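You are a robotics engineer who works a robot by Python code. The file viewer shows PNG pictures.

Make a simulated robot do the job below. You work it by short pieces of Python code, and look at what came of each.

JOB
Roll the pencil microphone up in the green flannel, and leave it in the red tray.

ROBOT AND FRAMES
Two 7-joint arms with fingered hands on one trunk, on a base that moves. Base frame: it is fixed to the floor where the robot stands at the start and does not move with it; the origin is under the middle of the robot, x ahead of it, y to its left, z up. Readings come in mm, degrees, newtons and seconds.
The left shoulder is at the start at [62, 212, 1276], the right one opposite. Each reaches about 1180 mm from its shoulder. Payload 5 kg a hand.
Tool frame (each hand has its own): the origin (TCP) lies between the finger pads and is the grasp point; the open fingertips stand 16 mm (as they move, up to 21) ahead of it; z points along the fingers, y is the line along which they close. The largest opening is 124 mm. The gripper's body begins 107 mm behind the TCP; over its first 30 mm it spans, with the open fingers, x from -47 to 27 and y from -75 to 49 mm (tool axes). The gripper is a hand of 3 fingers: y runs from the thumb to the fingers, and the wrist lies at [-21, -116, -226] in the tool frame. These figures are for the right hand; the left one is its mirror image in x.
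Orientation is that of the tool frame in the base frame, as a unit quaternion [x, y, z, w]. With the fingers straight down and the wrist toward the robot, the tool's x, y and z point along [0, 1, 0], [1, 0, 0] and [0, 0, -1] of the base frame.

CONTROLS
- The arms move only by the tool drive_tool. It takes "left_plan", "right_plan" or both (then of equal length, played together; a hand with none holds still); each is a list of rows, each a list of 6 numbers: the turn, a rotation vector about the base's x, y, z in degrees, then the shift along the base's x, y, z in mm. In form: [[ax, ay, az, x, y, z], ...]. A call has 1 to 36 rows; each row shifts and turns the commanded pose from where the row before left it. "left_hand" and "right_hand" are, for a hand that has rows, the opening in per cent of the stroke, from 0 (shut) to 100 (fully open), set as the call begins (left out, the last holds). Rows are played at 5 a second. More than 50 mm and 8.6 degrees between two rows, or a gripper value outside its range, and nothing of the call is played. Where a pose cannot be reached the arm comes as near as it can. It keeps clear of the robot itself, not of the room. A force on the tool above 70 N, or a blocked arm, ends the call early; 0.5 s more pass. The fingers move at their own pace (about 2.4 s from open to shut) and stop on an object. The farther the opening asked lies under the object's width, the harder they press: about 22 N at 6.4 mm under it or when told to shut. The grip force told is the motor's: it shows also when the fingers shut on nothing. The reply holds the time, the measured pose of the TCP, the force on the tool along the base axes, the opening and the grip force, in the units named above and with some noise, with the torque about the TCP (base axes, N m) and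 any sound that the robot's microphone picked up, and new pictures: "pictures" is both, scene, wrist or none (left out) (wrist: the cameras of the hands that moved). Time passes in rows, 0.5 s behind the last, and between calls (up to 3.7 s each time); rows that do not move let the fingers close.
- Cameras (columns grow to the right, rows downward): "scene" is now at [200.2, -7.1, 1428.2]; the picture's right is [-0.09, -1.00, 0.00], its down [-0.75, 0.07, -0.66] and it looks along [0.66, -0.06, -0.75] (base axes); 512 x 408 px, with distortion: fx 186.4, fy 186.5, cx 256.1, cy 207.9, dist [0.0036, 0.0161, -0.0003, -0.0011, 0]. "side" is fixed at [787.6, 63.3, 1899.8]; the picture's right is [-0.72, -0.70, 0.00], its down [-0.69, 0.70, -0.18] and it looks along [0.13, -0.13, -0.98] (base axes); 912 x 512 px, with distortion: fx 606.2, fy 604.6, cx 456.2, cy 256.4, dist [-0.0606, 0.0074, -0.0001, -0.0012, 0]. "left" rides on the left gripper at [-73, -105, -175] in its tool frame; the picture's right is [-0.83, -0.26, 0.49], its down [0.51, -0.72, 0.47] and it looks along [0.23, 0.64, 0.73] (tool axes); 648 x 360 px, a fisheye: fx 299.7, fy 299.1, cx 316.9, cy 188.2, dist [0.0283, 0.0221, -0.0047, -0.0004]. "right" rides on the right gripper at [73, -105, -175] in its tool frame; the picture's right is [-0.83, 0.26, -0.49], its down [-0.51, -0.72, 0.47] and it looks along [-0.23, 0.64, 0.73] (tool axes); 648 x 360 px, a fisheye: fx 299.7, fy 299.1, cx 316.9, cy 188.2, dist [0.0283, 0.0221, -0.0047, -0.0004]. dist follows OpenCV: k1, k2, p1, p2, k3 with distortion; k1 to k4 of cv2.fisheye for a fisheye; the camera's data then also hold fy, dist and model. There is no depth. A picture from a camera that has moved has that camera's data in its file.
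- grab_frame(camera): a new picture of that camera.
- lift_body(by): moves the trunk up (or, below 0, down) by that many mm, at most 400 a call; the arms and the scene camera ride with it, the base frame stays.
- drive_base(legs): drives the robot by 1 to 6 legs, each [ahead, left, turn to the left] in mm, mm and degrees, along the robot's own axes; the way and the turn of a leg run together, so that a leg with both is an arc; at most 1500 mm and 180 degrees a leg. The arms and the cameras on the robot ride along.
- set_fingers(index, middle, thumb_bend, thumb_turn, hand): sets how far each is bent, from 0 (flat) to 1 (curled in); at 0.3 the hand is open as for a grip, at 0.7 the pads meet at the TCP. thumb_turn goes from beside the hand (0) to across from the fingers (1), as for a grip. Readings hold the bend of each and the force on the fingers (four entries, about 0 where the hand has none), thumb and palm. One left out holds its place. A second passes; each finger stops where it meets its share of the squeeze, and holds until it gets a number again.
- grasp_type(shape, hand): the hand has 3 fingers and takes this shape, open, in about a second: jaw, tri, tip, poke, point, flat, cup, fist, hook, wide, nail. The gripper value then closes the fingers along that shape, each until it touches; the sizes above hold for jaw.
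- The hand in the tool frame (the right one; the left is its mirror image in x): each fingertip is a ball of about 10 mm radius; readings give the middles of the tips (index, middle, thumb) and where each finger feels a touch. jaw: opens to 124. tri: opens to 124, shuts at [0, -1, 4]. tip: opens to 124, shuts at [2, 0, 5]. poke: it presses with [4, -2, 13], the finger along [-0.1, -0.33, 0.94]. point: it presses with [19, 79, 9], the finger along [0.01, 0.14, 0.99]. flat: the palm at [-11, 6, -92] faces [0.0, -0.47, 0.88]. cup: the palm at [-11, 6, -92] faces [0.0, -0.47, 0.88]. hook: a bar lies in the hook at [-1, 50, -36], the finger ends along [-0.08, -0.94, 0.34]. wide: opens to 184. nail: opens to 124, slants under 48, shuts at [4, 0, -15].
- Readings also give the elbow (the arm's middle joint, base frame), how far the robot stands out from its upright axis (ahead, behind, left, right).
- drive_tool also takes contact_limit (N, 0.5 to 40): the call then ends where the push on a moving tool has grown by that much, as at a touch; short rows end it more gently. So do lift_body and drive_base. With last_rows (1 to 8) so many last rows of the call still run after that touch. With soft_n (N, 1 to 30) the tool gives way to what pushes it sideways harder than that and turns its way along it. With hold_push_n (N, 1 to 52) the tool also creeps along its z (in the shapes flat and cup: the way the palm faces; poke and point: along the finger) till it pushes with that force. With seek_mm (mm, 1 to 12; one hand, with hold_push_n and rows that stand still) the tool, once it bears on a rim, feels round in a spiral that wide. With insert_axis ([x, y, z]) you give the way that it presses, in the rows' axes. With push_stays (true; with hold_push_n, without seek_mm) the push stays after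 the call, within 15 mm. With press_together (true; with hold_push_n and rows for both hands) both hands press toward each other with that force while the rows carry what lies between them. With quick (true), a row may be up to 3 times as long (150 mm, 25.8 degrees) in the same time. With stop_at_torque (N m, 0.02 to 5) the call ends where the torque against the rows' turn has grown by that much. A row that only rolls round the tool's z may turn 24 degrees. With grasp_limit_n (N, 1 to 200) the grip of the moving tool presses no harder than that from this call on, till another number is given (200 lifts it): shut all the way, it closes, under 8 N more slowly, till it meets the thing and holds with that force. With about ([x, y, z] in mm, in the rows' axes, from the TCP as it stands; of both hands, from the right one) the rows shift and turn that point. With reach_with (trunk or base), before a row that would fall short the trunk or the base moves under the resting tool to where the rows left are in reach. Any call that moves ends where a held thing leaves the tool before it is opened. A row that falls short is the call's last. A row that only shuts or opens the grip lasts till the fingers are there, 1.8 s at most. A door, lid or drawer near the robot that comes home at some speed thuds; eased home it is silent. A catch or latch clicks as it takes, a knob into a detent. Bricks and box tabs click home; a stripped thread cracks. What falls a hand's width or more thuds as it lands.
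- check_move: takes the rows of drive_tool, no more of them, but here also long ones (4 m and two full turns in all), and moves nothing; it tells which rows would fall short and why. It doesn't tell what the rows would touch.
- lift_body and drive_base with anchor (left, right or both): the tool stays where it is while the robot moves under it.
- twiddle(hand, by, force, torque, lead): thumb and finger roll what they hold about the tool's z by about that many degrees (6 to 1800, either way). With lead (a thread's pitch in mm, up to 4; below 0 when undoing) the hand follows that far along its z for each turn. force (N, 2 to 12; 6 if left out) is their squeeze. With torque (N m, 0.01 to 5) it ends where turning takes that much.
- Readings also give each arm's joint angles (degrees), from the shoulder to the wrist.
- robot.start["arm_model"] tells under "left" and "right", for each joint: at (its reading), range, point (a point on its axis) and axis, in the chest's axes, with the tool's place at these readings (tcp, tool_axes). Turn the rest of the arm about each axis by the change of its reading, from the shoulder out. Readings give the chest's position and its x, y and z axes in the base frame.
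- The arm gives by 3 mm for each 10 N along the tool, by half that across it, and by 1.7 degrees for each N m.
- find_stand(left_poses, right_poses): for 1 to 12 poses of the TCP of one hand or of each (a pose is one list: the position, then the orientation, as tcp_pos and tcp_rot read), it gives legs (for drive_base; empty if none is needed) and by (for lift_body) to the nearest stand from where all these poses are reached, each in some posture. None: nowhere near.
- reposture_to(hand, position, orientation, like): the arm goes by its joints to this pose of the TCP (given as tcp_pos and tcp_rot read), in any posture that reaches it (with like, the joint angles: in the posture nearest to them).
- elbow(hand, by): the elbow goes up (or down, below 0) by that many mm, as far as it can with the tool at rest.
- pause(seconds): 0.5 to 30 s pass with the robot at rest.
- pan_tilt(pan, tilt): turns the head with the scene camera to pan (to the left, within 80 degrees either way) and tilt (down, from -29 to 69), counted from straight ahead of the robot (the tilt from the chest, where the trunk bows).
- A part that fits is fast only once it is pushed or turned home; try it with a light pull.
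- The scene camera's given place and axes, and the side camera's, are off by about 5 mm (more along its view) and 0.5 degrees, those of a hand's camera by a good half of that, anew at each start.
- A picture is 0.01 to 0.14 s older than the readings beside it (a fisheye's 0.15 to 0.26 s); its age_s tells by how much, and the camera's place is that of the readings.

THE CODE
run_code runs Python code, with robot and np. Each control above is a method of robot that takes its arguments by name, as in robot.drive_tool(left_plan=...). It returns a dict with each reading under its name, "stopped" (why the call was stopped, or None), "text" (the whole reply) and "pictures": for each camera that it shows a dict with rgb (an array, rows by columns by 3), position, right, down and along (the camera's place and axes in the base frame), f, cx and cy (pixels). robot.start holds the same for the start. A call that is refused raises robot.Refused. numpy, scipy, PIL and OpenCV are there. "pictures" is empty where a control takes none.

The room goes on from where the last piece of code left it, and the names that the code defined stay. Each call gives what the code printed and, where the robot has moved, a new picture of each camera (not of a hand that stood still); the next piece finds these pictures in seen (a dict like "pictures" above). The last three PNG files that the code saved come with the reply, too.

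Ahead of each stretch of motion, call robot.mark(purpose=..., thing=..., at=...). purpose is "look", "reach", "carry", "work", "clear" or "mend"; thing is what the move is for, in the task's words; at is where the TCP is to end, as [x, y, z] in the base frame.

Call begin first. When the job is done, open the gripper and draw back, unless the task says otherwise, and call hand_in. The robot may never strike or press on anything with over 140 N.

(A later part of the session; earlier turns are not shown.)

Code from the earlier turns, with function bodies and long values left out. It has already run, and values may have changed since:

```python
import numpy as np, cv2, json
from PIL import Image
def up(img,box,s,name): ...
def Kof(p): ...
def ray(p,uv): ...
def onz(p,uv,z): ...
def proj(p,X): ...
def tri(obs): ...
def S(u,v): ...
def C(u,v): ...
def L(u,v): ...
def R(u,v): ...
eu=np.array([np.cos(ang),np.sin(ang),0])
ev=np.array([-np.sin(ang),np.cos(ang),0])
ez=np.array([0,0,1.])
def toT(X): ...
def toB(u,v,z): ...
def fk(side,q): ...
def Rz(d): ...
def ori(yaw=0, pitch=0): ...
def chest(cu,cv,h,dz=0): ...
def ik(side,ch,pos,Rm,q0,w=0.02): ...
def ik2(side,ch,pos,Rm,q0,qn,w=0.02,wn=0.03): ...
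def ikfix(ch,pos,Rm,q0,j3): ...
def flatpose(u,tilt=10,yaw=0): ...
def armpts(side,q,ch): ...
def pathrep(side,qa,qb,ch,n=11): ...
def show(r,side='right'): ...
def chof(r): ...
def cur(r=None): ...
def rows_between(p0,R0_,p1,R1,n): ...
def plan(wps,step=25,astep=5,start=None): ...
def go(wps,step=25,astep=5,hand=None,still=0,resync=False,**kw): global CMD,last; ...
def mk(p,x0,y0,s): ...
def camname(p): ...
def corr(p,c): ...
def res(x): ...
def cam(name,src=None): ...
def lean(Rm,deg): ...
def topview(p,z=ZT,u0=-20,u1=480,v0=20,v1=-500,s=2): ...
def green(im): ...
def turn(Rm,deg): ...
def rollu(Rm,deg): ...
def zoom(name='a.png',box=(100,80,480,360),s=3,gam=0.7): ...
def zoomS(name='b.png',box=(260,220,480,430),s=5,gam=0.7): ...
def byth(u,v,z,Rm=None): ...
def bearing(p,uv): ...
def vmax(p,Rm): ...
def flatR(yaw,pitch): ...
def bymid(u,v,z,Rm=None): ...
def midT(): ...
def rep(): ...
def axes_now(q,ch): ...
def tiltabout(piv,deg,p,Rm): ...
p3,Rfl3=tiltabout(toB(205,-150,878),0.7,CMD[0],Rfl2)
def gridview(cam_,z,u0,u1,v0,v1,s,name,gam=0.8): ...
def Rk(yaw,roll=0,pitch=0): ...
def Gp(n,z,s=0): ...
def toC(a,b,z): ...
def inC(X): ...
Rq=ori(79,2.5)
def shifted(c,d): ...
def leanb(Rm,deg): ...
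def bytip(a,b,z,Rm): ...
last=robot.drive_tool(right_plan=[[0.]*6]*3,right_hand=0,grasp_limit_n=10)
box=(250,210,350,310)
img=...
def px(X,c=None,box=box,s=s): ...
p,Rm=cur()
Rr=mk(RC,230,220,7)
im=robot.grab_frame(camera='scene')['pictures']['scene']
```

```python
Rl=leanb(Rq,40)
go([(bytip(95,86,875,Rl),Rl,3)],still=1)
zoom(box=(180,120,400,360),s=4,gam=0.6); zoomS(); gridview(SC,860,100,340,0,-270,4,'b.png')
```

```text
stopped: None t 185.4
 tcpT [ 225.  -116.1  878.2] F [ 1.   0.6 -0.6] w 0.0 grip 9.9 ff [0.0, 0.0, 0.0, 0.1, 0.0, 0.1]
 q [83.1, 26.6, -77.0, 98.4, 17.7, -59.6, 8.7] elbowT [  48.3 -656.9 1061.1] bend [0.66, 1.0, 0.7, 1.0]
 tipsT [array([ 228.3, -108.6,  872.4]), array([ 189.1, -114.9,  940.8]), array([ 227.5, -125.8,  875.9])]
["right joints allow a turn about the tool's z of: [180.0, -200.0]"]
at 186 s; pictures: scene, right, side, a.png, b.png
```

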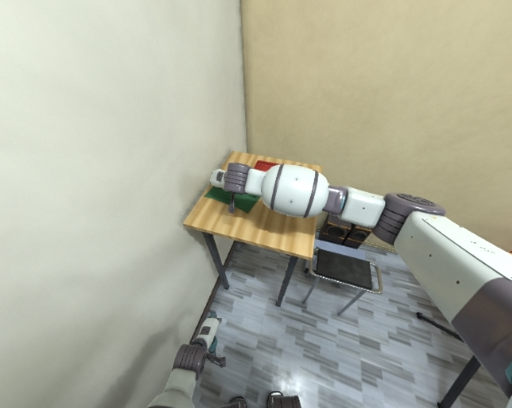

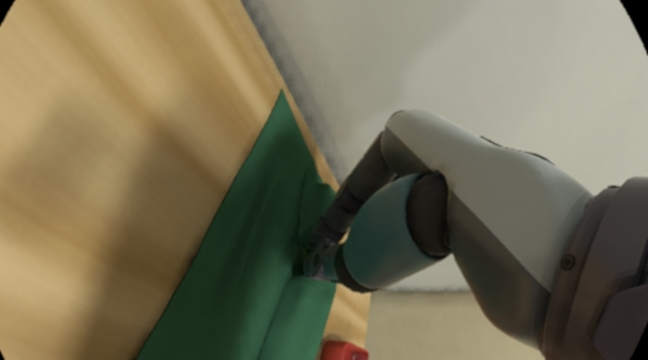

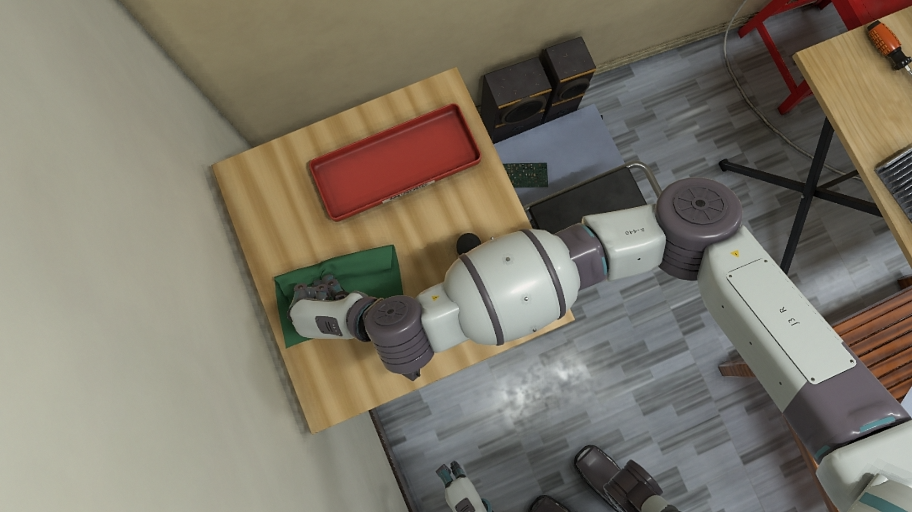

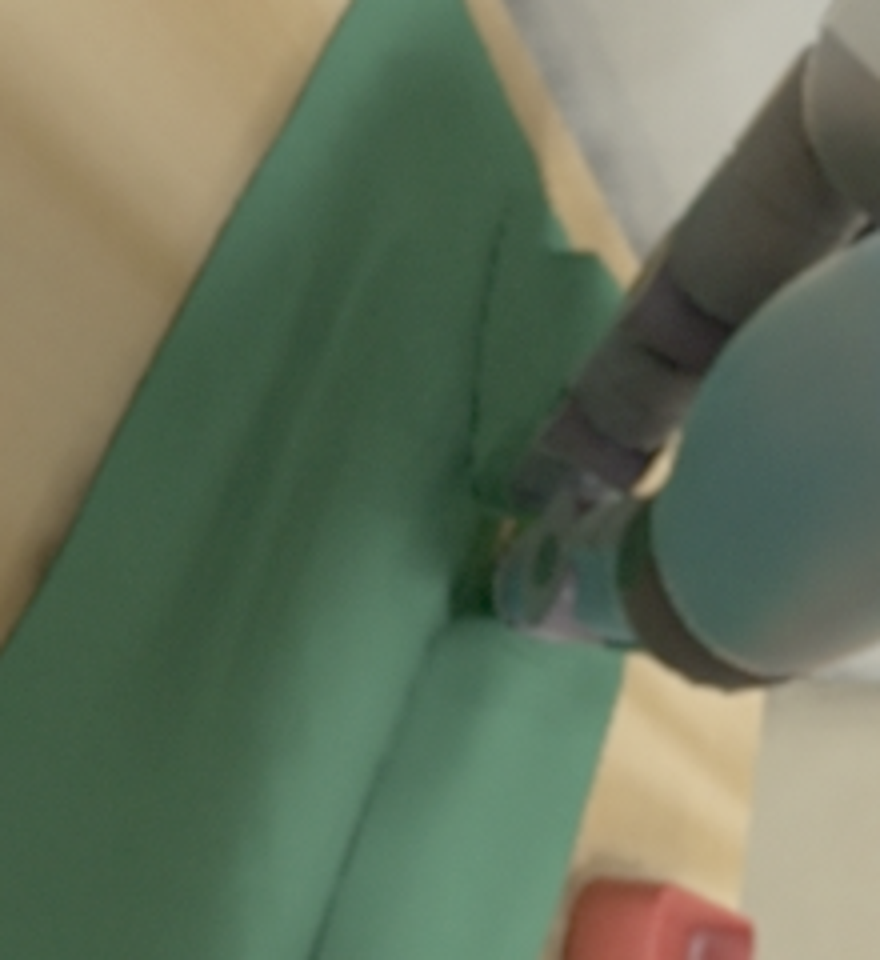

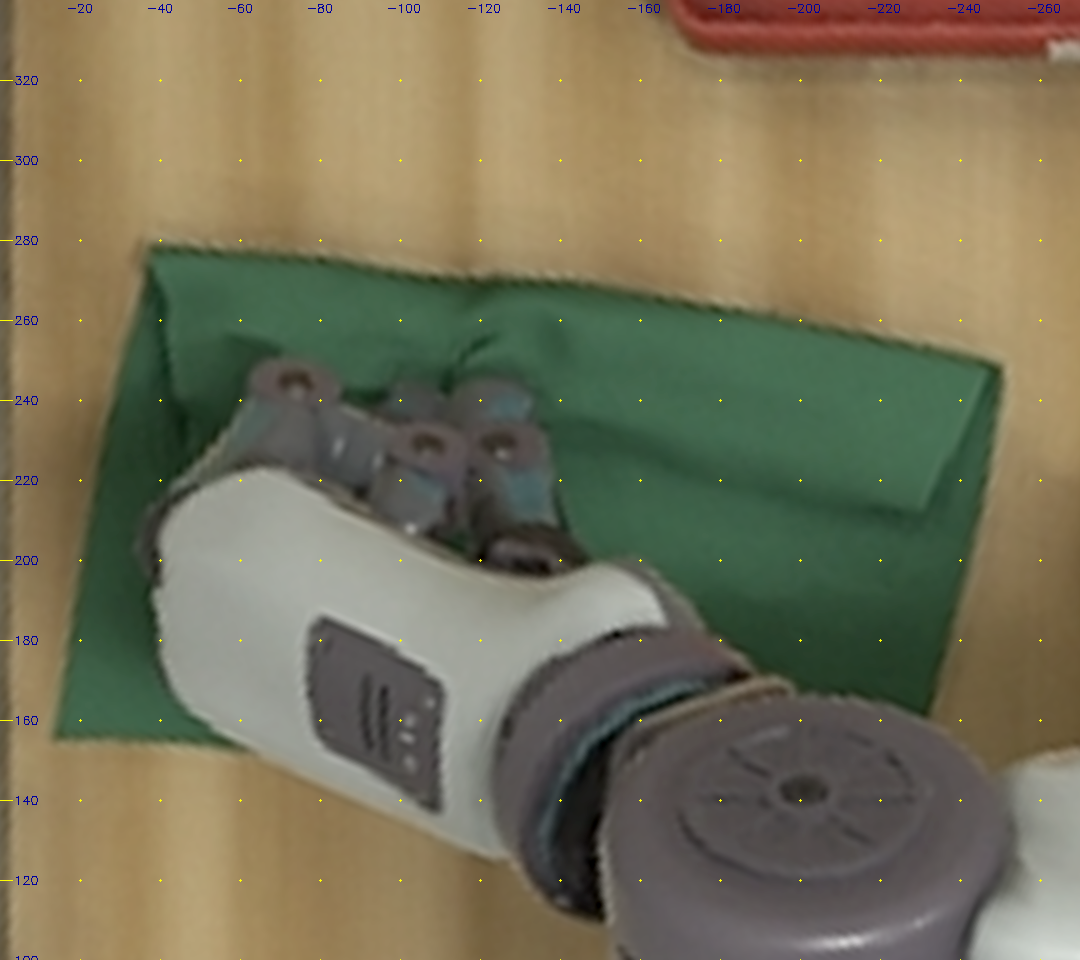

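```python
tgt=toB(110,-140,935); Rh=Rk(14,8,20)
robot.mark(purpose='clear',thing="green flannel, folded flap",at=[float(x) for x in tgt])
wps=[(bytip(95,84,874,Rl),Rl,3),(bytip(92,84,880,Rl),Rl,1),(bytip(78,86,898,Rl),Rl,2),(toB(160,-128,925),leanb(ori(52,8),22),6),(tgt,Rh,8)]
rows,_=plan(wps); c=robot.check_move(right_plan=rows)['text']; print(c,[vmax(w[0],w[1]) for w in wps], np.abs(np.array(rows)[:,:3]).max())
if c.startswith('every'):
    go(wps,hand=22,still=1)
    zoom(box=(130,100,450,340),s=4,gam=0.6); zoomS(); gridview(SC,860,100,340,0,-270,4,'b.png')
    im=robot.grab_frame(camera='scene')['pictures']['scene']; up(im['rgb'],(200,150,280,215),12,'c.png')
```

```text
every row is in reach
right fingertips at the last pose, as now bent (base frame): [[946.0, 142.0, 932.0], [905.0, 123.0, 998.0], [928.0, 141.0, 927.0]] [-38, -37, -37, -61, -111] 4.4172189474201025
stopped: None t 191.0
 tcpT [ 110.5 -138.4  935.1] F [ 0.   0.8 -0.5] w 28.2 grip 0.0 ff [0.0, 0.0, 0.0, 0.1, 0.0, 0.1]
 q [60.7, 17.9, -55.7, 116.7, -8.7, -92.9, 68.4] elbowT [ -58.6 -631.9  918.3] bend [0.6, 0.93, 0.61, 1.0]
 tipsT [array([ 132.5, -130.4,  938.6]), array([  93.2, -163.3,  984.9]), array([  89.1, -142.1,  924.5])]
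["right joints allow a turn about the tool's z of: [70.0, -280.0]"]
at 191 s; pictures: scene, right, side, a.png, b.png, c.png
```

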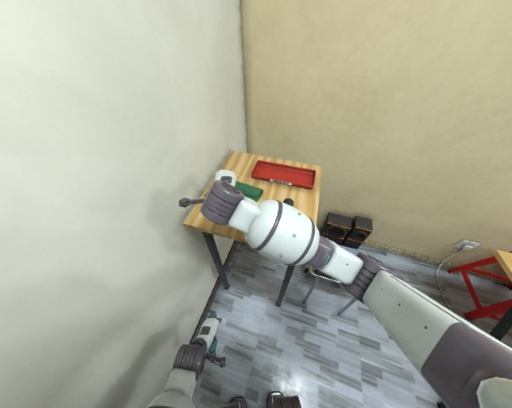

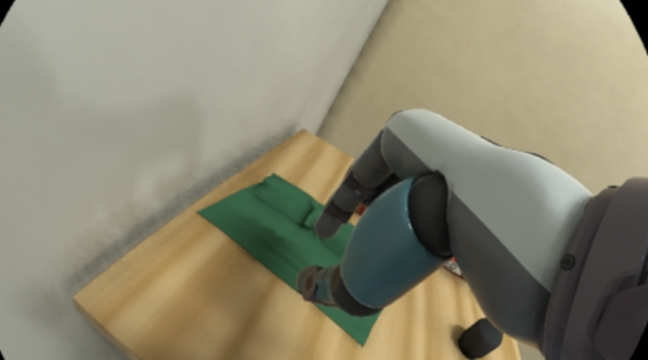

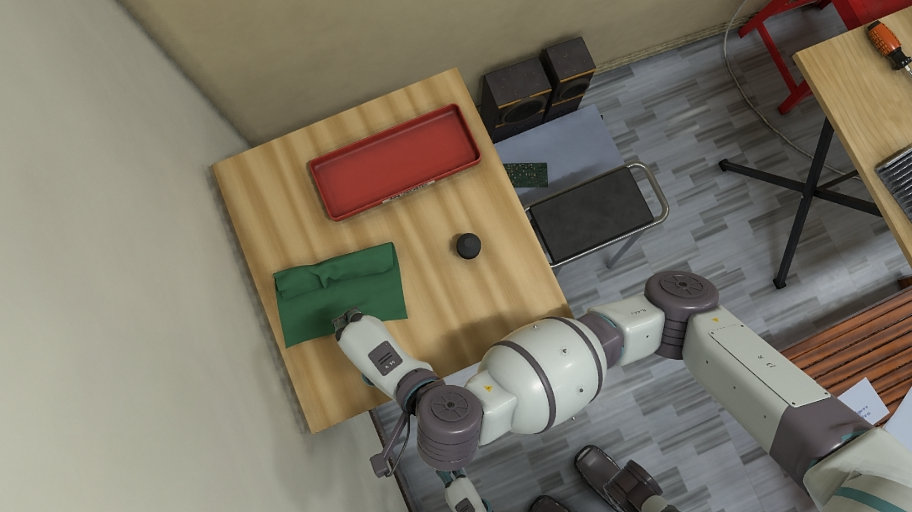

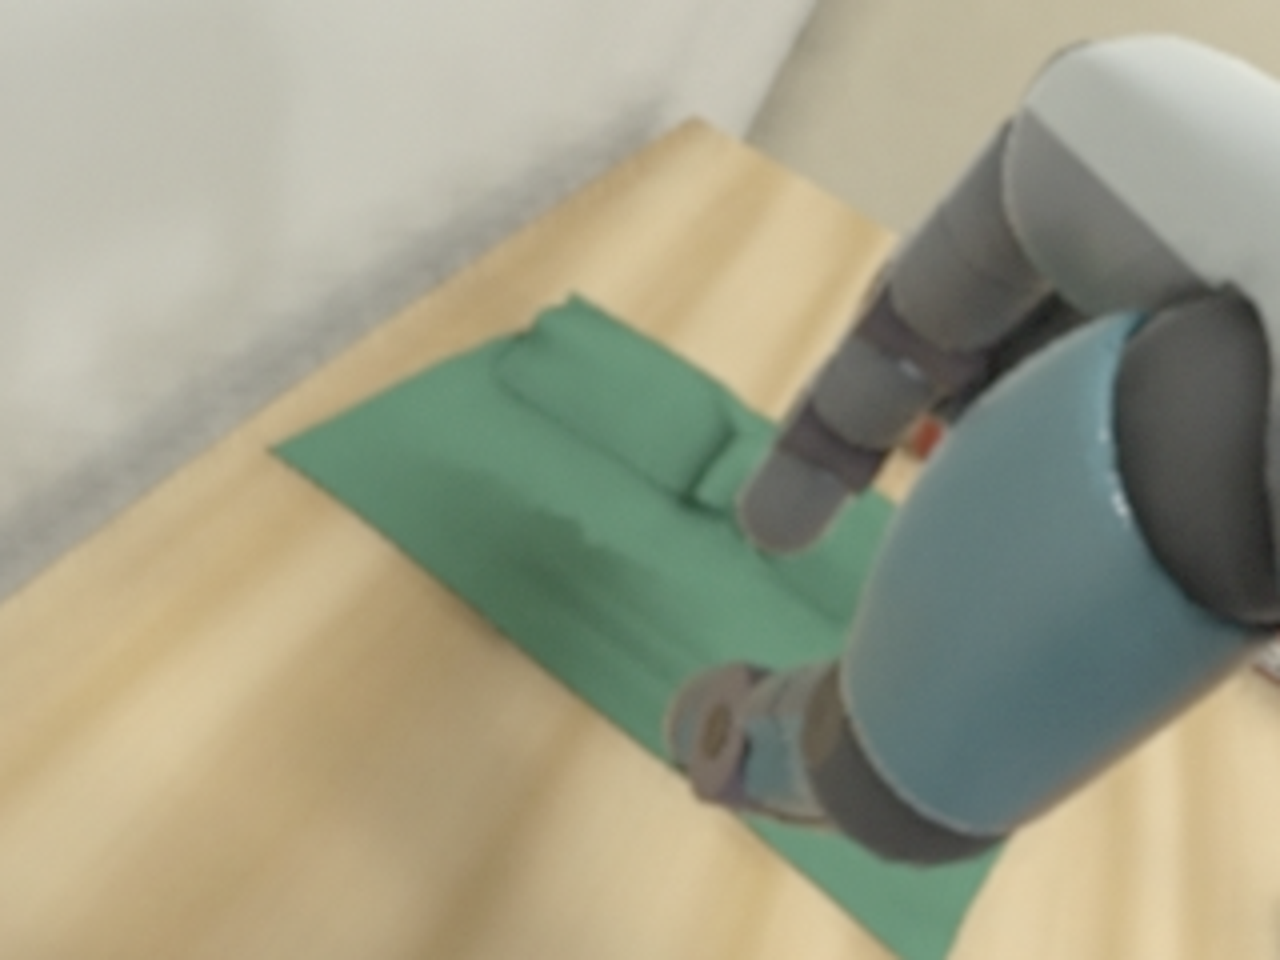

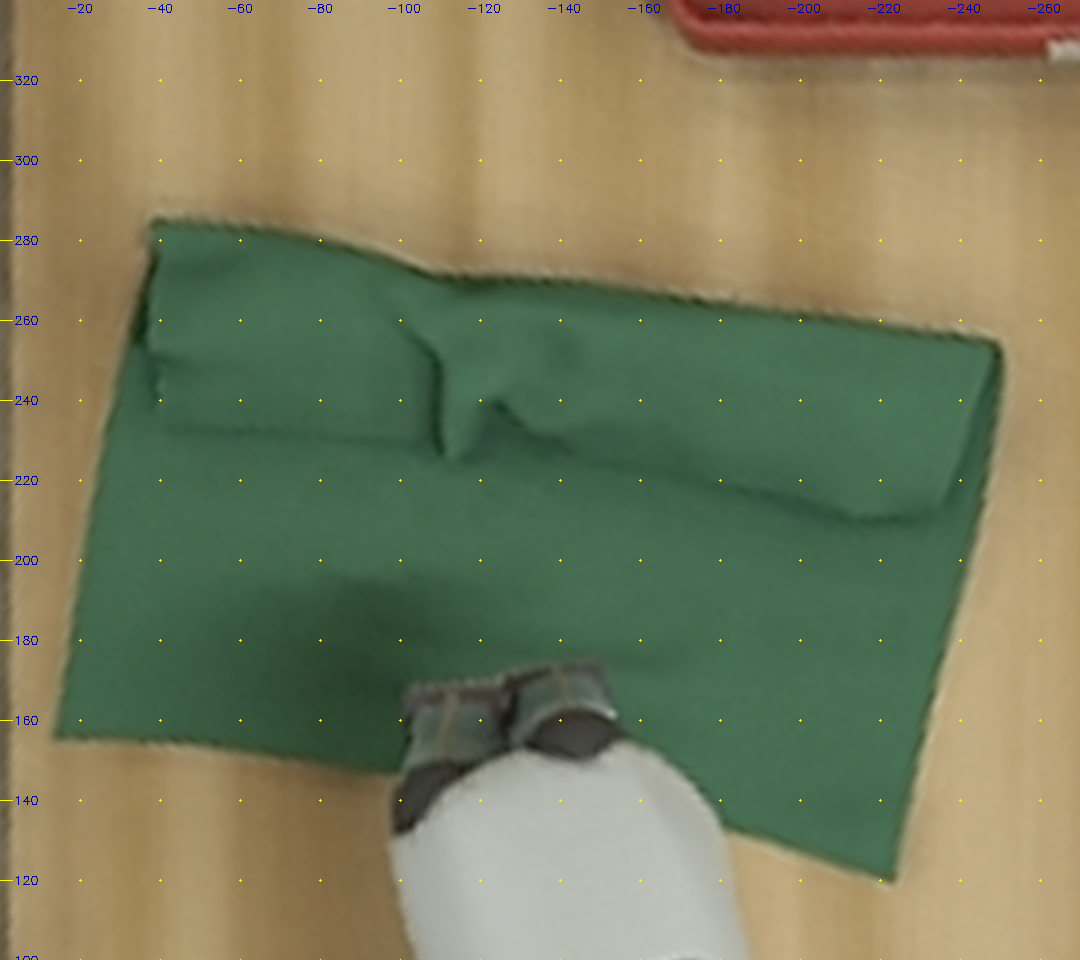

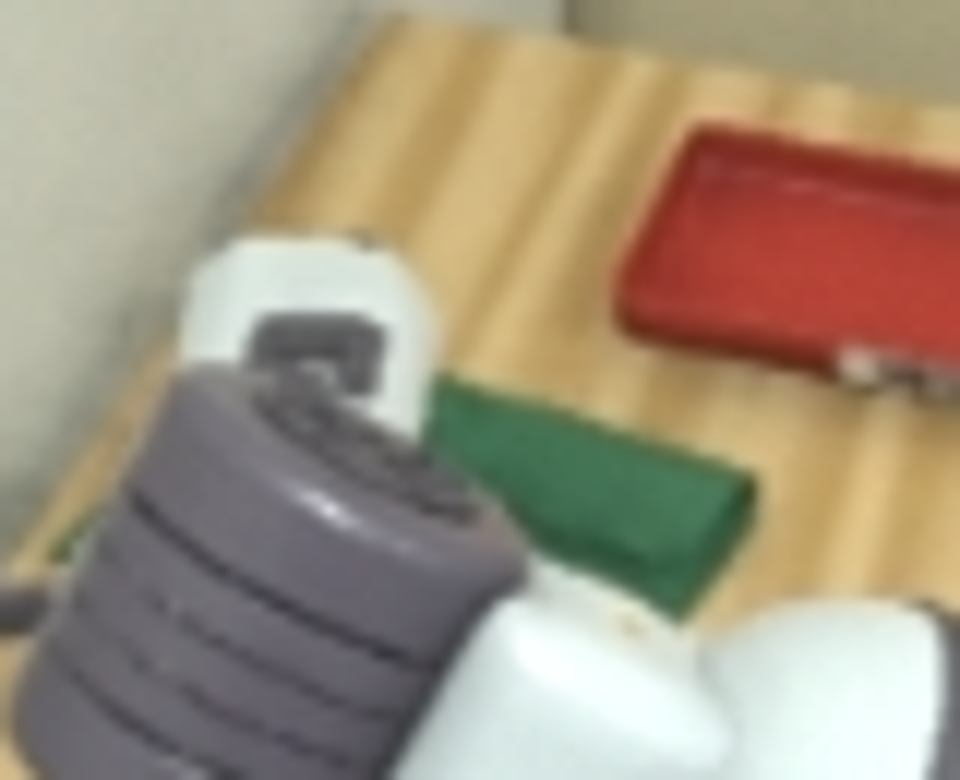

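```python
TIPM3=np.array([-15.5,131.5,-24.3]); offm=Rfl3@TIPM3
fdir=eu*np.cos(np.radians(5.7))+ev*np.sin(np.radians(5.7))
def flatat(contact,behind,ztip):
    t=contact+fdir*behind; t=t.copy(); t[2]=ztip; return t-offm
Cm=toC(123,110,0)
P_=flatat(Cm,72,874)
robot.mark(purpose='reach',thing='pencil microphone in the green flannel, to roll it with the flat hand',at=[float(x) for x in P_])
last=robot.elbow(hand='right',by=130); show(last)
last=robot.grasp_type(shape='flat',hand='right'); show(last); print(last['right_fingertips'])
CMD=list(cur())
wps=[(P_+ez*50-eu*20,Rfl3,6),(P_+ez*15,Rfl3,2)]
rows,_=plan(wps); c=robot.check_move(right_plan=rows)['text']; print(c,[vmax(w[0],w[1]) for w in wps],toT(P_))
if c.startswith('every'):
    go(wps)
    zoom(box=(100,60,480,300),s=3,gam=0.6); zoomS(); gridview(SC,860,100,340,0,-270,4,'b.png')
```

```text
stopped: None t 192.7
 tcpT [ 110.5 -137.3  933.4] F [ 0.   0.  -0.7] w 28.1 grip 0.0 ff [0.0, 0.0, 0.0, 0.0, 0.1, 0.0]
 q [81.6, 26.0, -78.6, 116.6, 4.9, -93.8, 90.9] elbowT [  42.  -653.9 1046.2] bend [0.6, 0.93, 0.61, 1.0]
 tipsT [array([ 132.4, -129.3,  936.9]), array([  93.2, -162.1,  983.3]), array([  89.1, -141.1,  922.8])]
stopped: None t 193.6
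 tcpT [ 110.6 -137.2  933.6] F [0.3 0.6 0.5] w 119.0 grip 0.1 ff [0.1, 0.0, 0.0, 0.0, 0.0, 0.1]
 q [81.6, 26.0, -78.5, 116.6, 4.9, -93.8, 90.8] elbowT [  42.  -653.9 1046.2] bend [0.05, 0.05, 0.33, 0.1]
 tipsT [array([ 204.7, -109.6,  997. ]), array([ 221.3, -132.8,  989.9]), array([ 140.1,  -81.4, 1017.7])]
[[12.9, 113.4, -24.5], [-14.3, 122.1, -17.7], [58.2, 65.9, -57.6]]
every row is in reach
right fingertips at the last pose, as now bent (base frame): [[1124.0, 93.0, 890.0], [1128.0, 64.0, 880.0], [1080.0, 148.0, 909.0]] [-76, -76] [ 213.4 -111.7  798.1]
stopped: None t 195.7
 tcpT [ 213.4 -113.9  814.6] F [-0.6 -0.2  0. ] w 119.0 grip 0.1 ff [0.1, 0.1, 0.0, 0.0, 0.1, 0.1]
 q [75.1, 22.3, -81.6, 95.2, -12.2, -79.5, 107.2] elbowT [   9.9 -636.8  995.6] bend [0.0, 0.0, 0.7, 0.0]
 tipsT [array([ 304.3, -111.6,  898.2]), array([ 320.9, -139.8,  889.6]), array([243.8, -83.6, 908.9])]
["right joints allow a turn about the tool's z of: [140.0, -360.0]"]
at 196 s; pictures: scene, right, side, a.png, b.png
```

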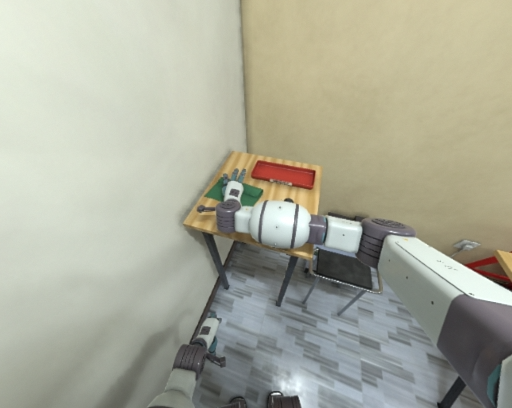

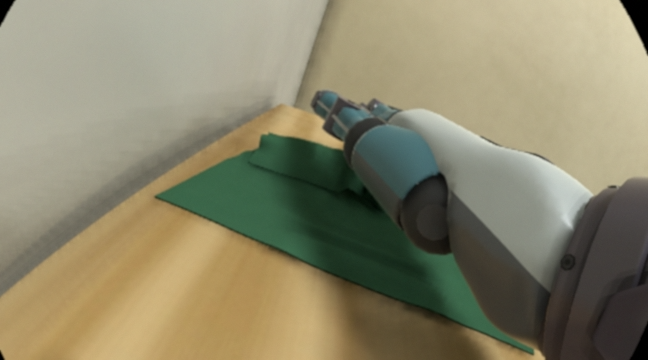

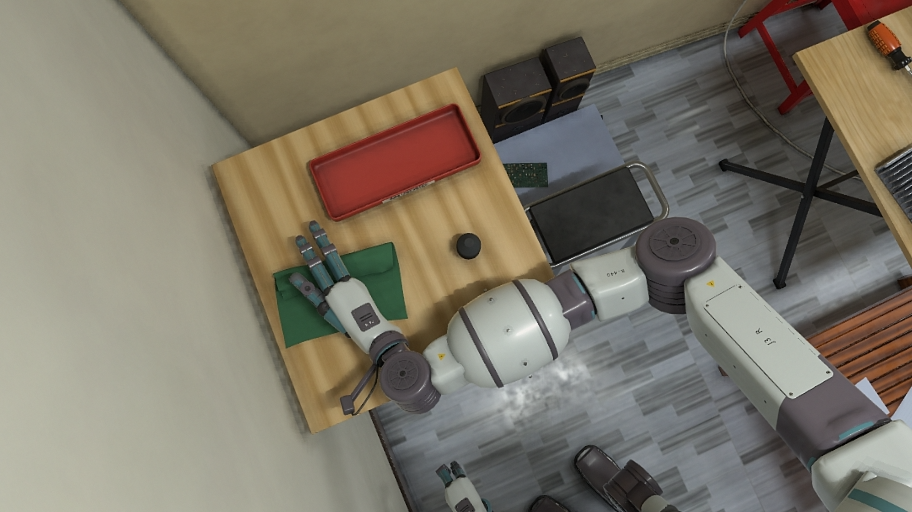

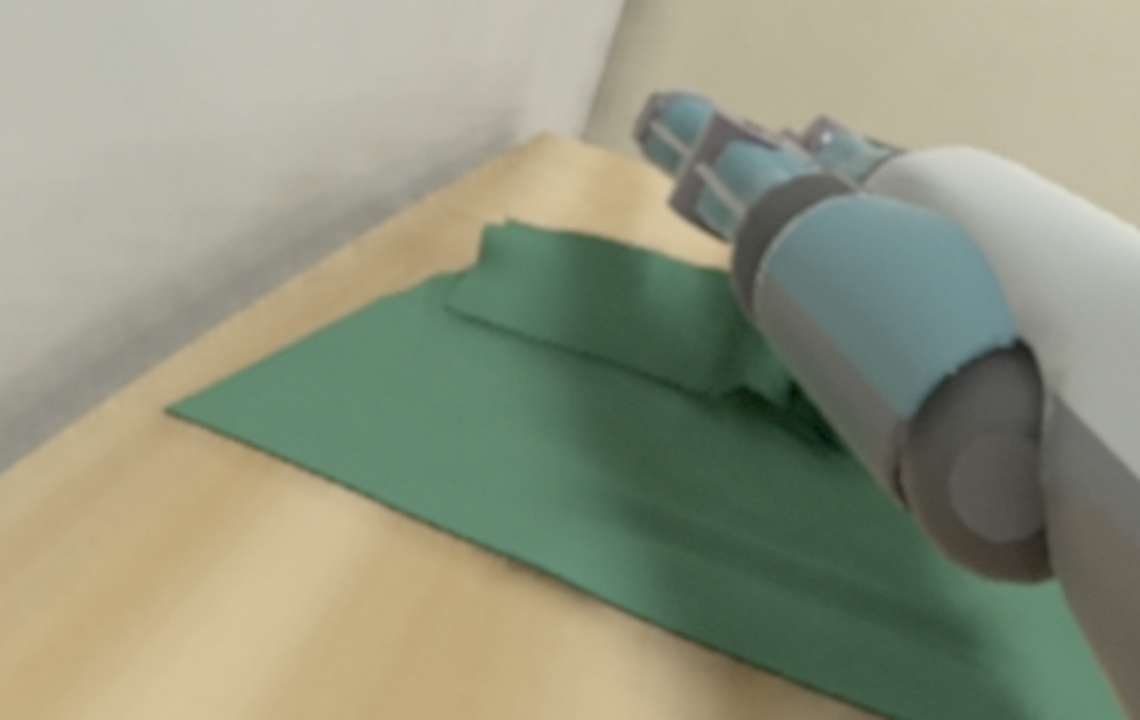

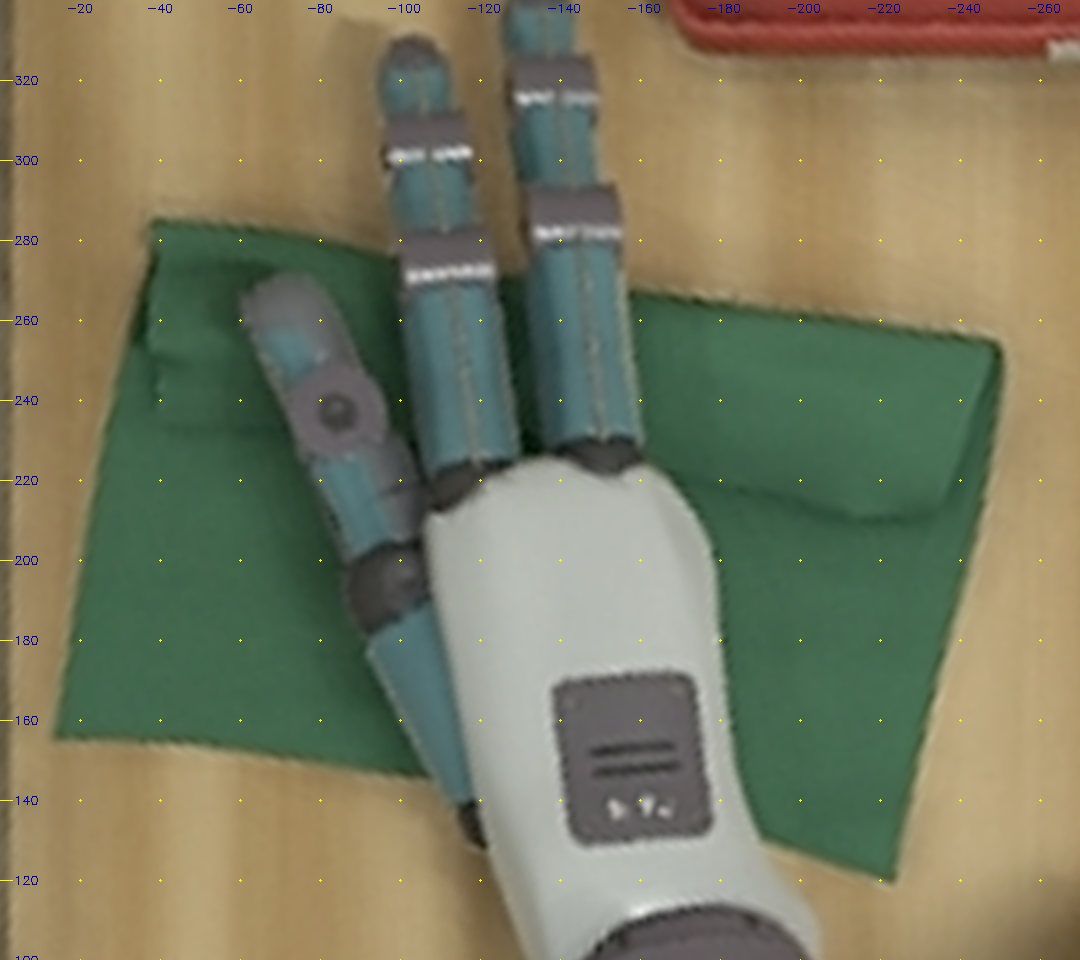

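```python
go([(P_+ez*2,Rfl3,2)])
go([(P_-ez*3,Rfl3,2)],still=3,hold_push_n=4); rep(); CMD=[cur()[0],Rfl3]
zoom(box=(100,60,480,300),s=3,gam=0.6); zoomS(); gridview(SC,860,100,340,0,-270,4,'b.png')
```

```text
stopped: None t 196.5
 tcpT [ 213.  -113.4  799.9] F [ 0.3 -0.1  0.1] w 119.0 grip 0.1 ff [0.1, 0.0, 0.0, 0.0, 0.0, 0.0]
 q [74.3, 22.1, -81.7, 94.0, -13.2, -78.6, 107.8] elbowT [   7.6 -634.   995.3] bend [0.0, 0.0, 0.7, 0.0]
 tipsT [array([ 303.9, -111.1,  883.6]), array([ 320.5, -139.3,  875. ]), array([243.4, -84.6, 894.7])]
["right joints allow a turn about the tool's z of: [140.0, -360.0]"]
stopped: None t 198.1
 tcpT [ 214.  -112.9  791.9] F [-0.7 -1.2  5.3] w 119.0 grip 0.0 ff [0.0, 0.2, 0.0, 0.1, 0.0, 0.1]
 q [73.7, 21.7, -81.8, 93.1, -14.1, -78.1, 108.1] elbowT [   7.3 -630.8  987.9] bend [0.0, 0.0, 0.7, 0.0]
 tipsT [array([ 304.4, -110.5,  876.1]), array([ 322.7, -139.8,  869. ]), array([244. , -83.8, 886.8])]
["right joints allow a turn about the tool's z of: [140.0, -360.0]"]
  contact at u 229 v -161
at 198 s; pictures: scene, right, side, a.png, b.png
```

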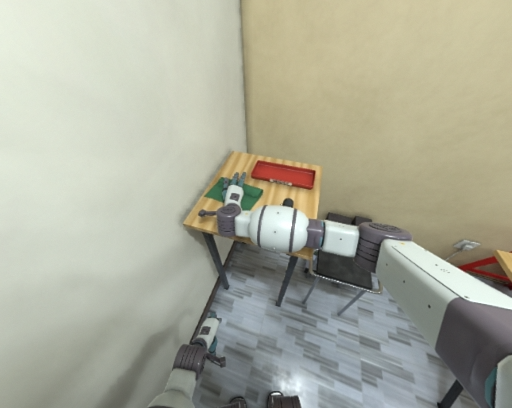

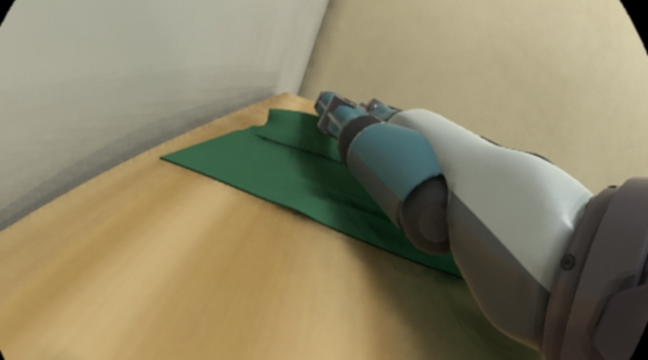

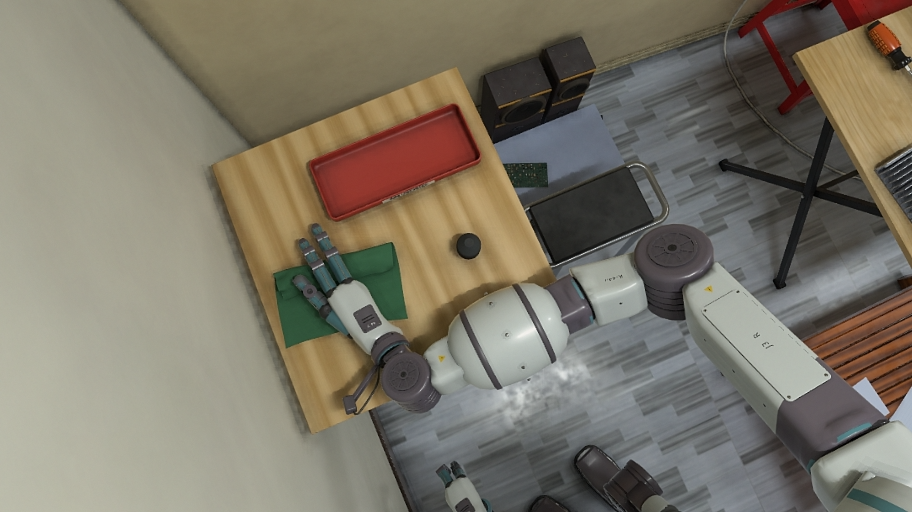

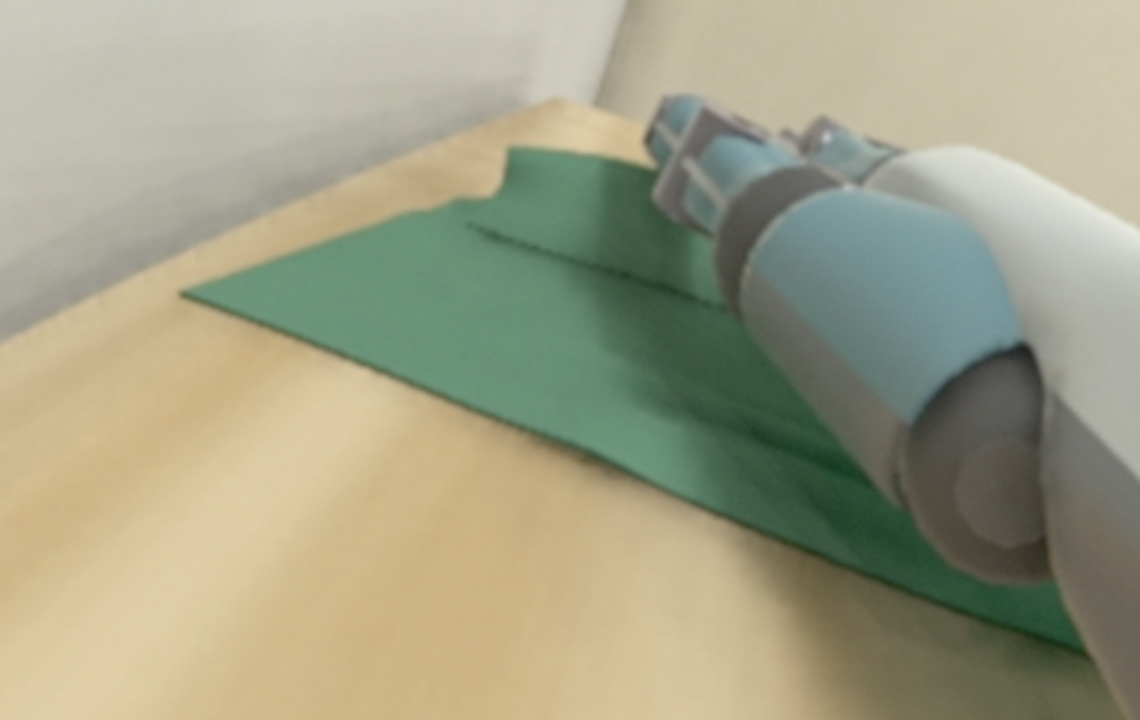

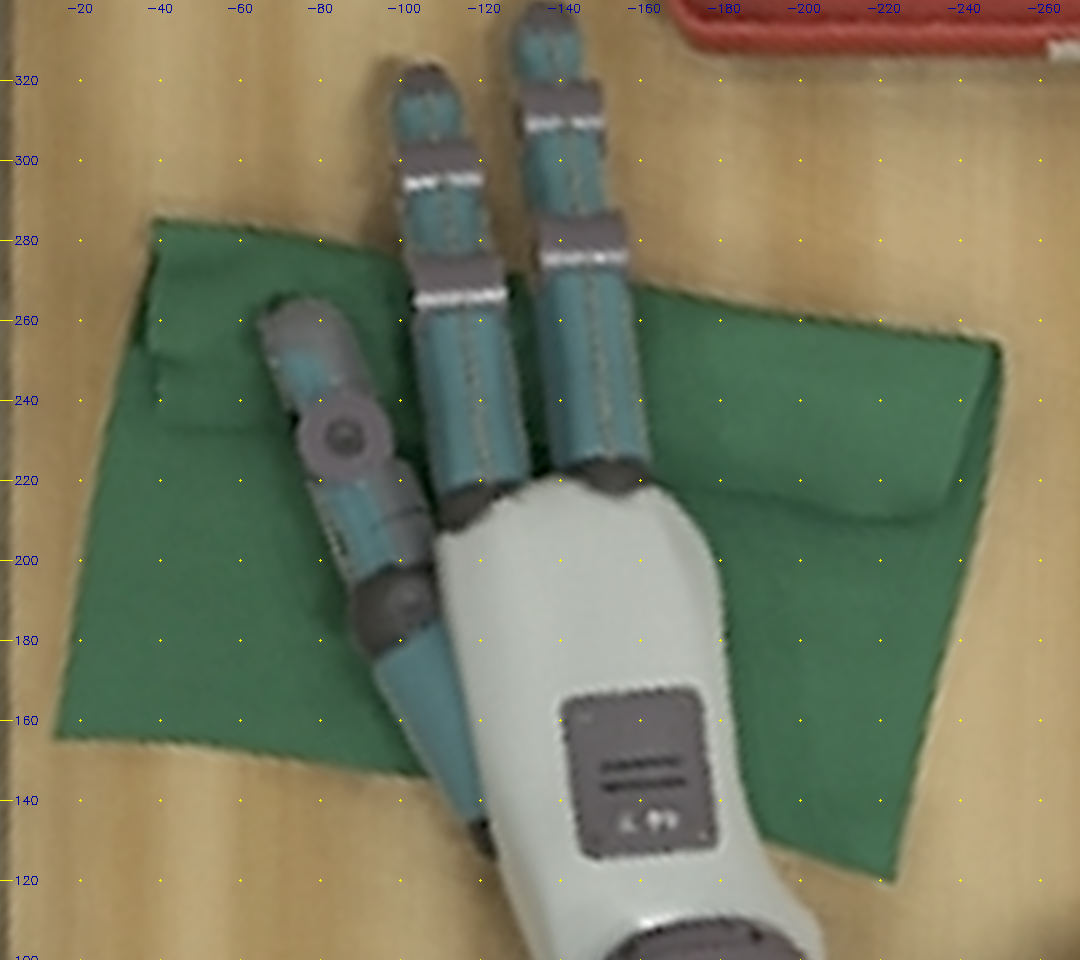

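```python
dr=eu*np.cos(np.radians(-10))+ev*np.sin(np.radians(-10))
robot.mark(purpose='work',thing='roll the pencil microphone up in the green flannel',at=[float(x) for x in CMD[0]-dr*120])
go([(CMD[0]+dr*14-ez*0.2,Rfl3,3)],hold_push_n=4); rep(); CMD=[cur()[0],Rfl3]
zoom(box=(100,60,480,300),s=3,gam=0.6); zoomS(); gridview(SC,860,100,340,0,-270,4,'b.png')
```

```text
stopped: None t 199.2
 tcpT [ 227.2 -114.5  792.1] F [0.1 0.7 1.5] w 119.0 grip 0.0 ff [0.0, 0.0, 0.0, 0.0, 0.1, 0.0]
 q [73.9, 21.9, -81.2, 91.8, -13.6, -76.5, 107.6] elbowT [   5.1 -632.7  990.6] bend [0.0, 0.01, 0.7, 0.0]
 tipsT [array([ 317.7, -112. ,  876.2]), array([ 334.1, -139.9,  866.4]), array([257.3, -85.3, 886.9])]
["right joints allow a turn about the tool's z of: [140.0, -360.0]"]
  contact at u 231 v -135
at 200 s; pictures: scene, right, side, a.png, b.png
```

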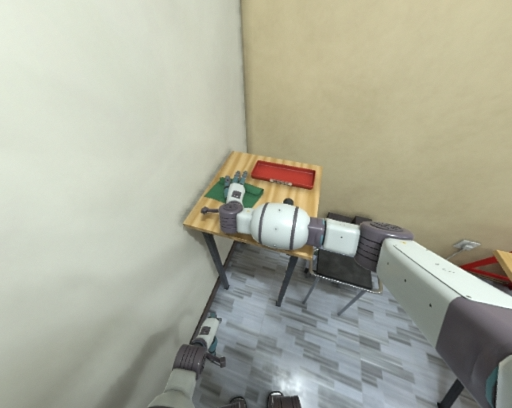

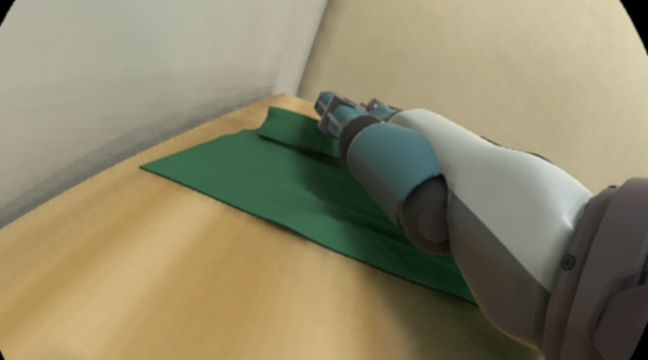

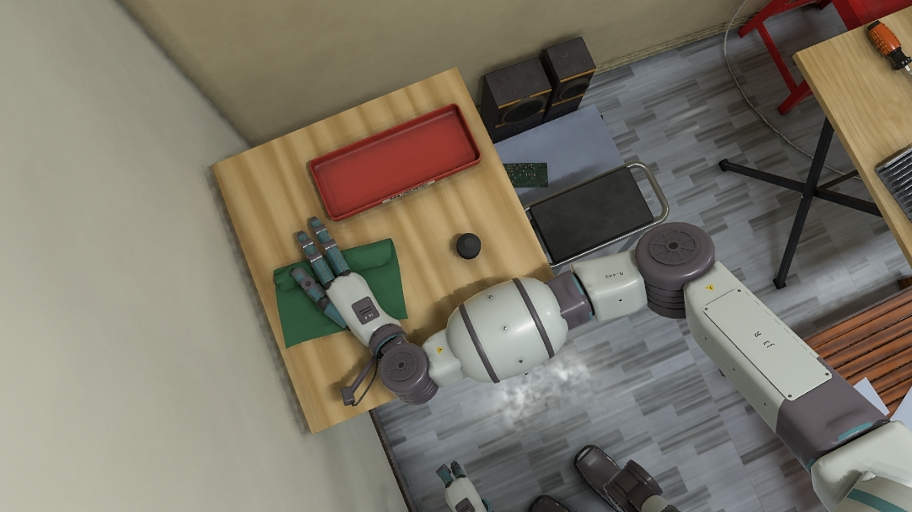

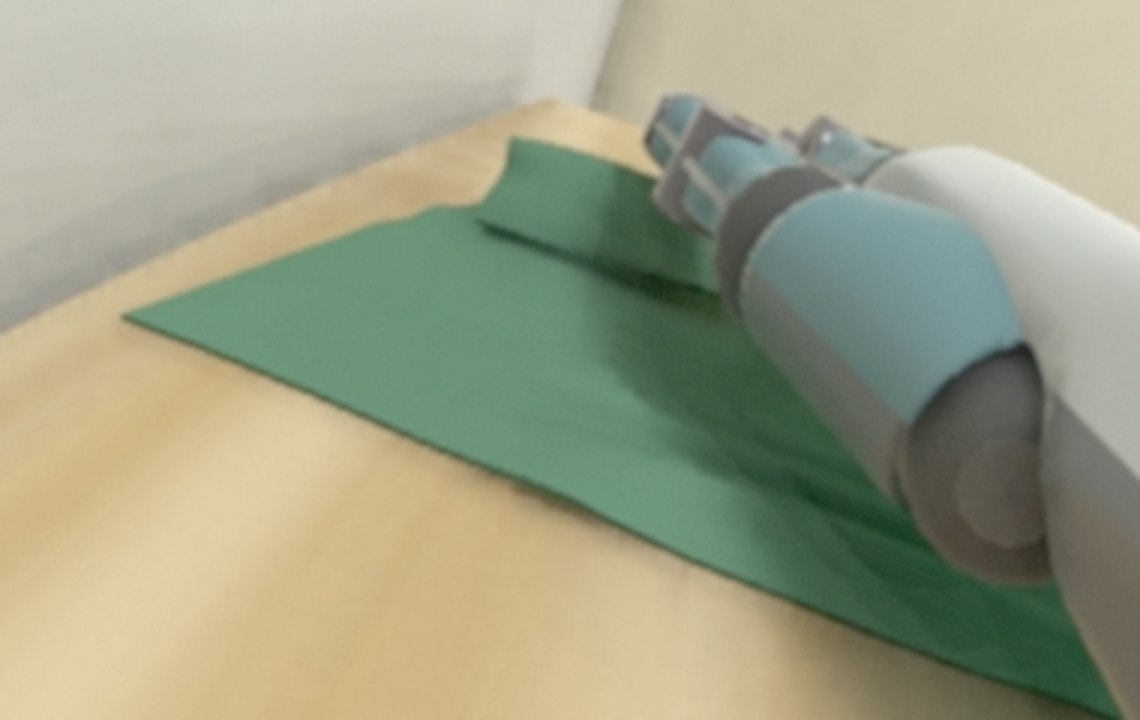

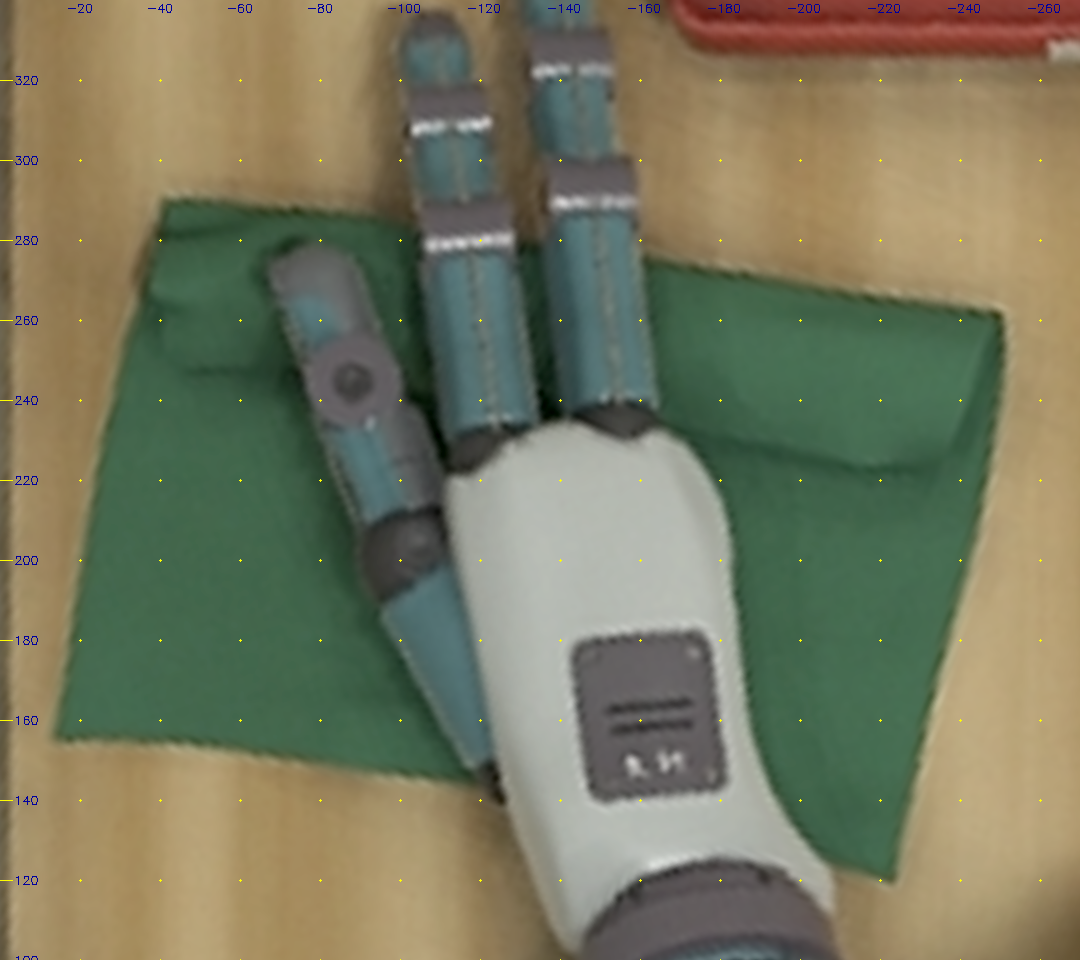

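```python
go([(CMD[0]+dr*8-ez*0.5,Rfl3,2)],hold_push_n=4); rep(); CMD=[cur()[0],Rfl3]
zoom(box=(100,60,480,300),s=3,gam=0.6); zoomS(); gridview(SC,860,100,340,0,-270,4,'b.png')
```

```text
stopped: None t 201.2
 tcpT [ 234.9 -115.8  791.2] F [-0.3 -1.2  7.6] w 119.0 grip 0.0 ff [0.0, 0.4, 0.1, 0.0, 0.0, 0.0]
 q [74.1, 21.9, -80.9, 91.0, -13.7, -75.7, 107.5] elbowT [   6.5 -634.   990.6] bend [0.0, 0.0, 0.7, 0.0]
 tipsT [array([ 325.3, -113.2,  875.3]), array([ 342.7, -141.7,  868.6]), array([264.9, -86.4, 886. ])]
["right joints allow a turn about the tool's z of: [140.0, -360.0]"]
  contact at u 253 v -160
at 201 s; pictures: scene, right, side, a.png, b.png
```

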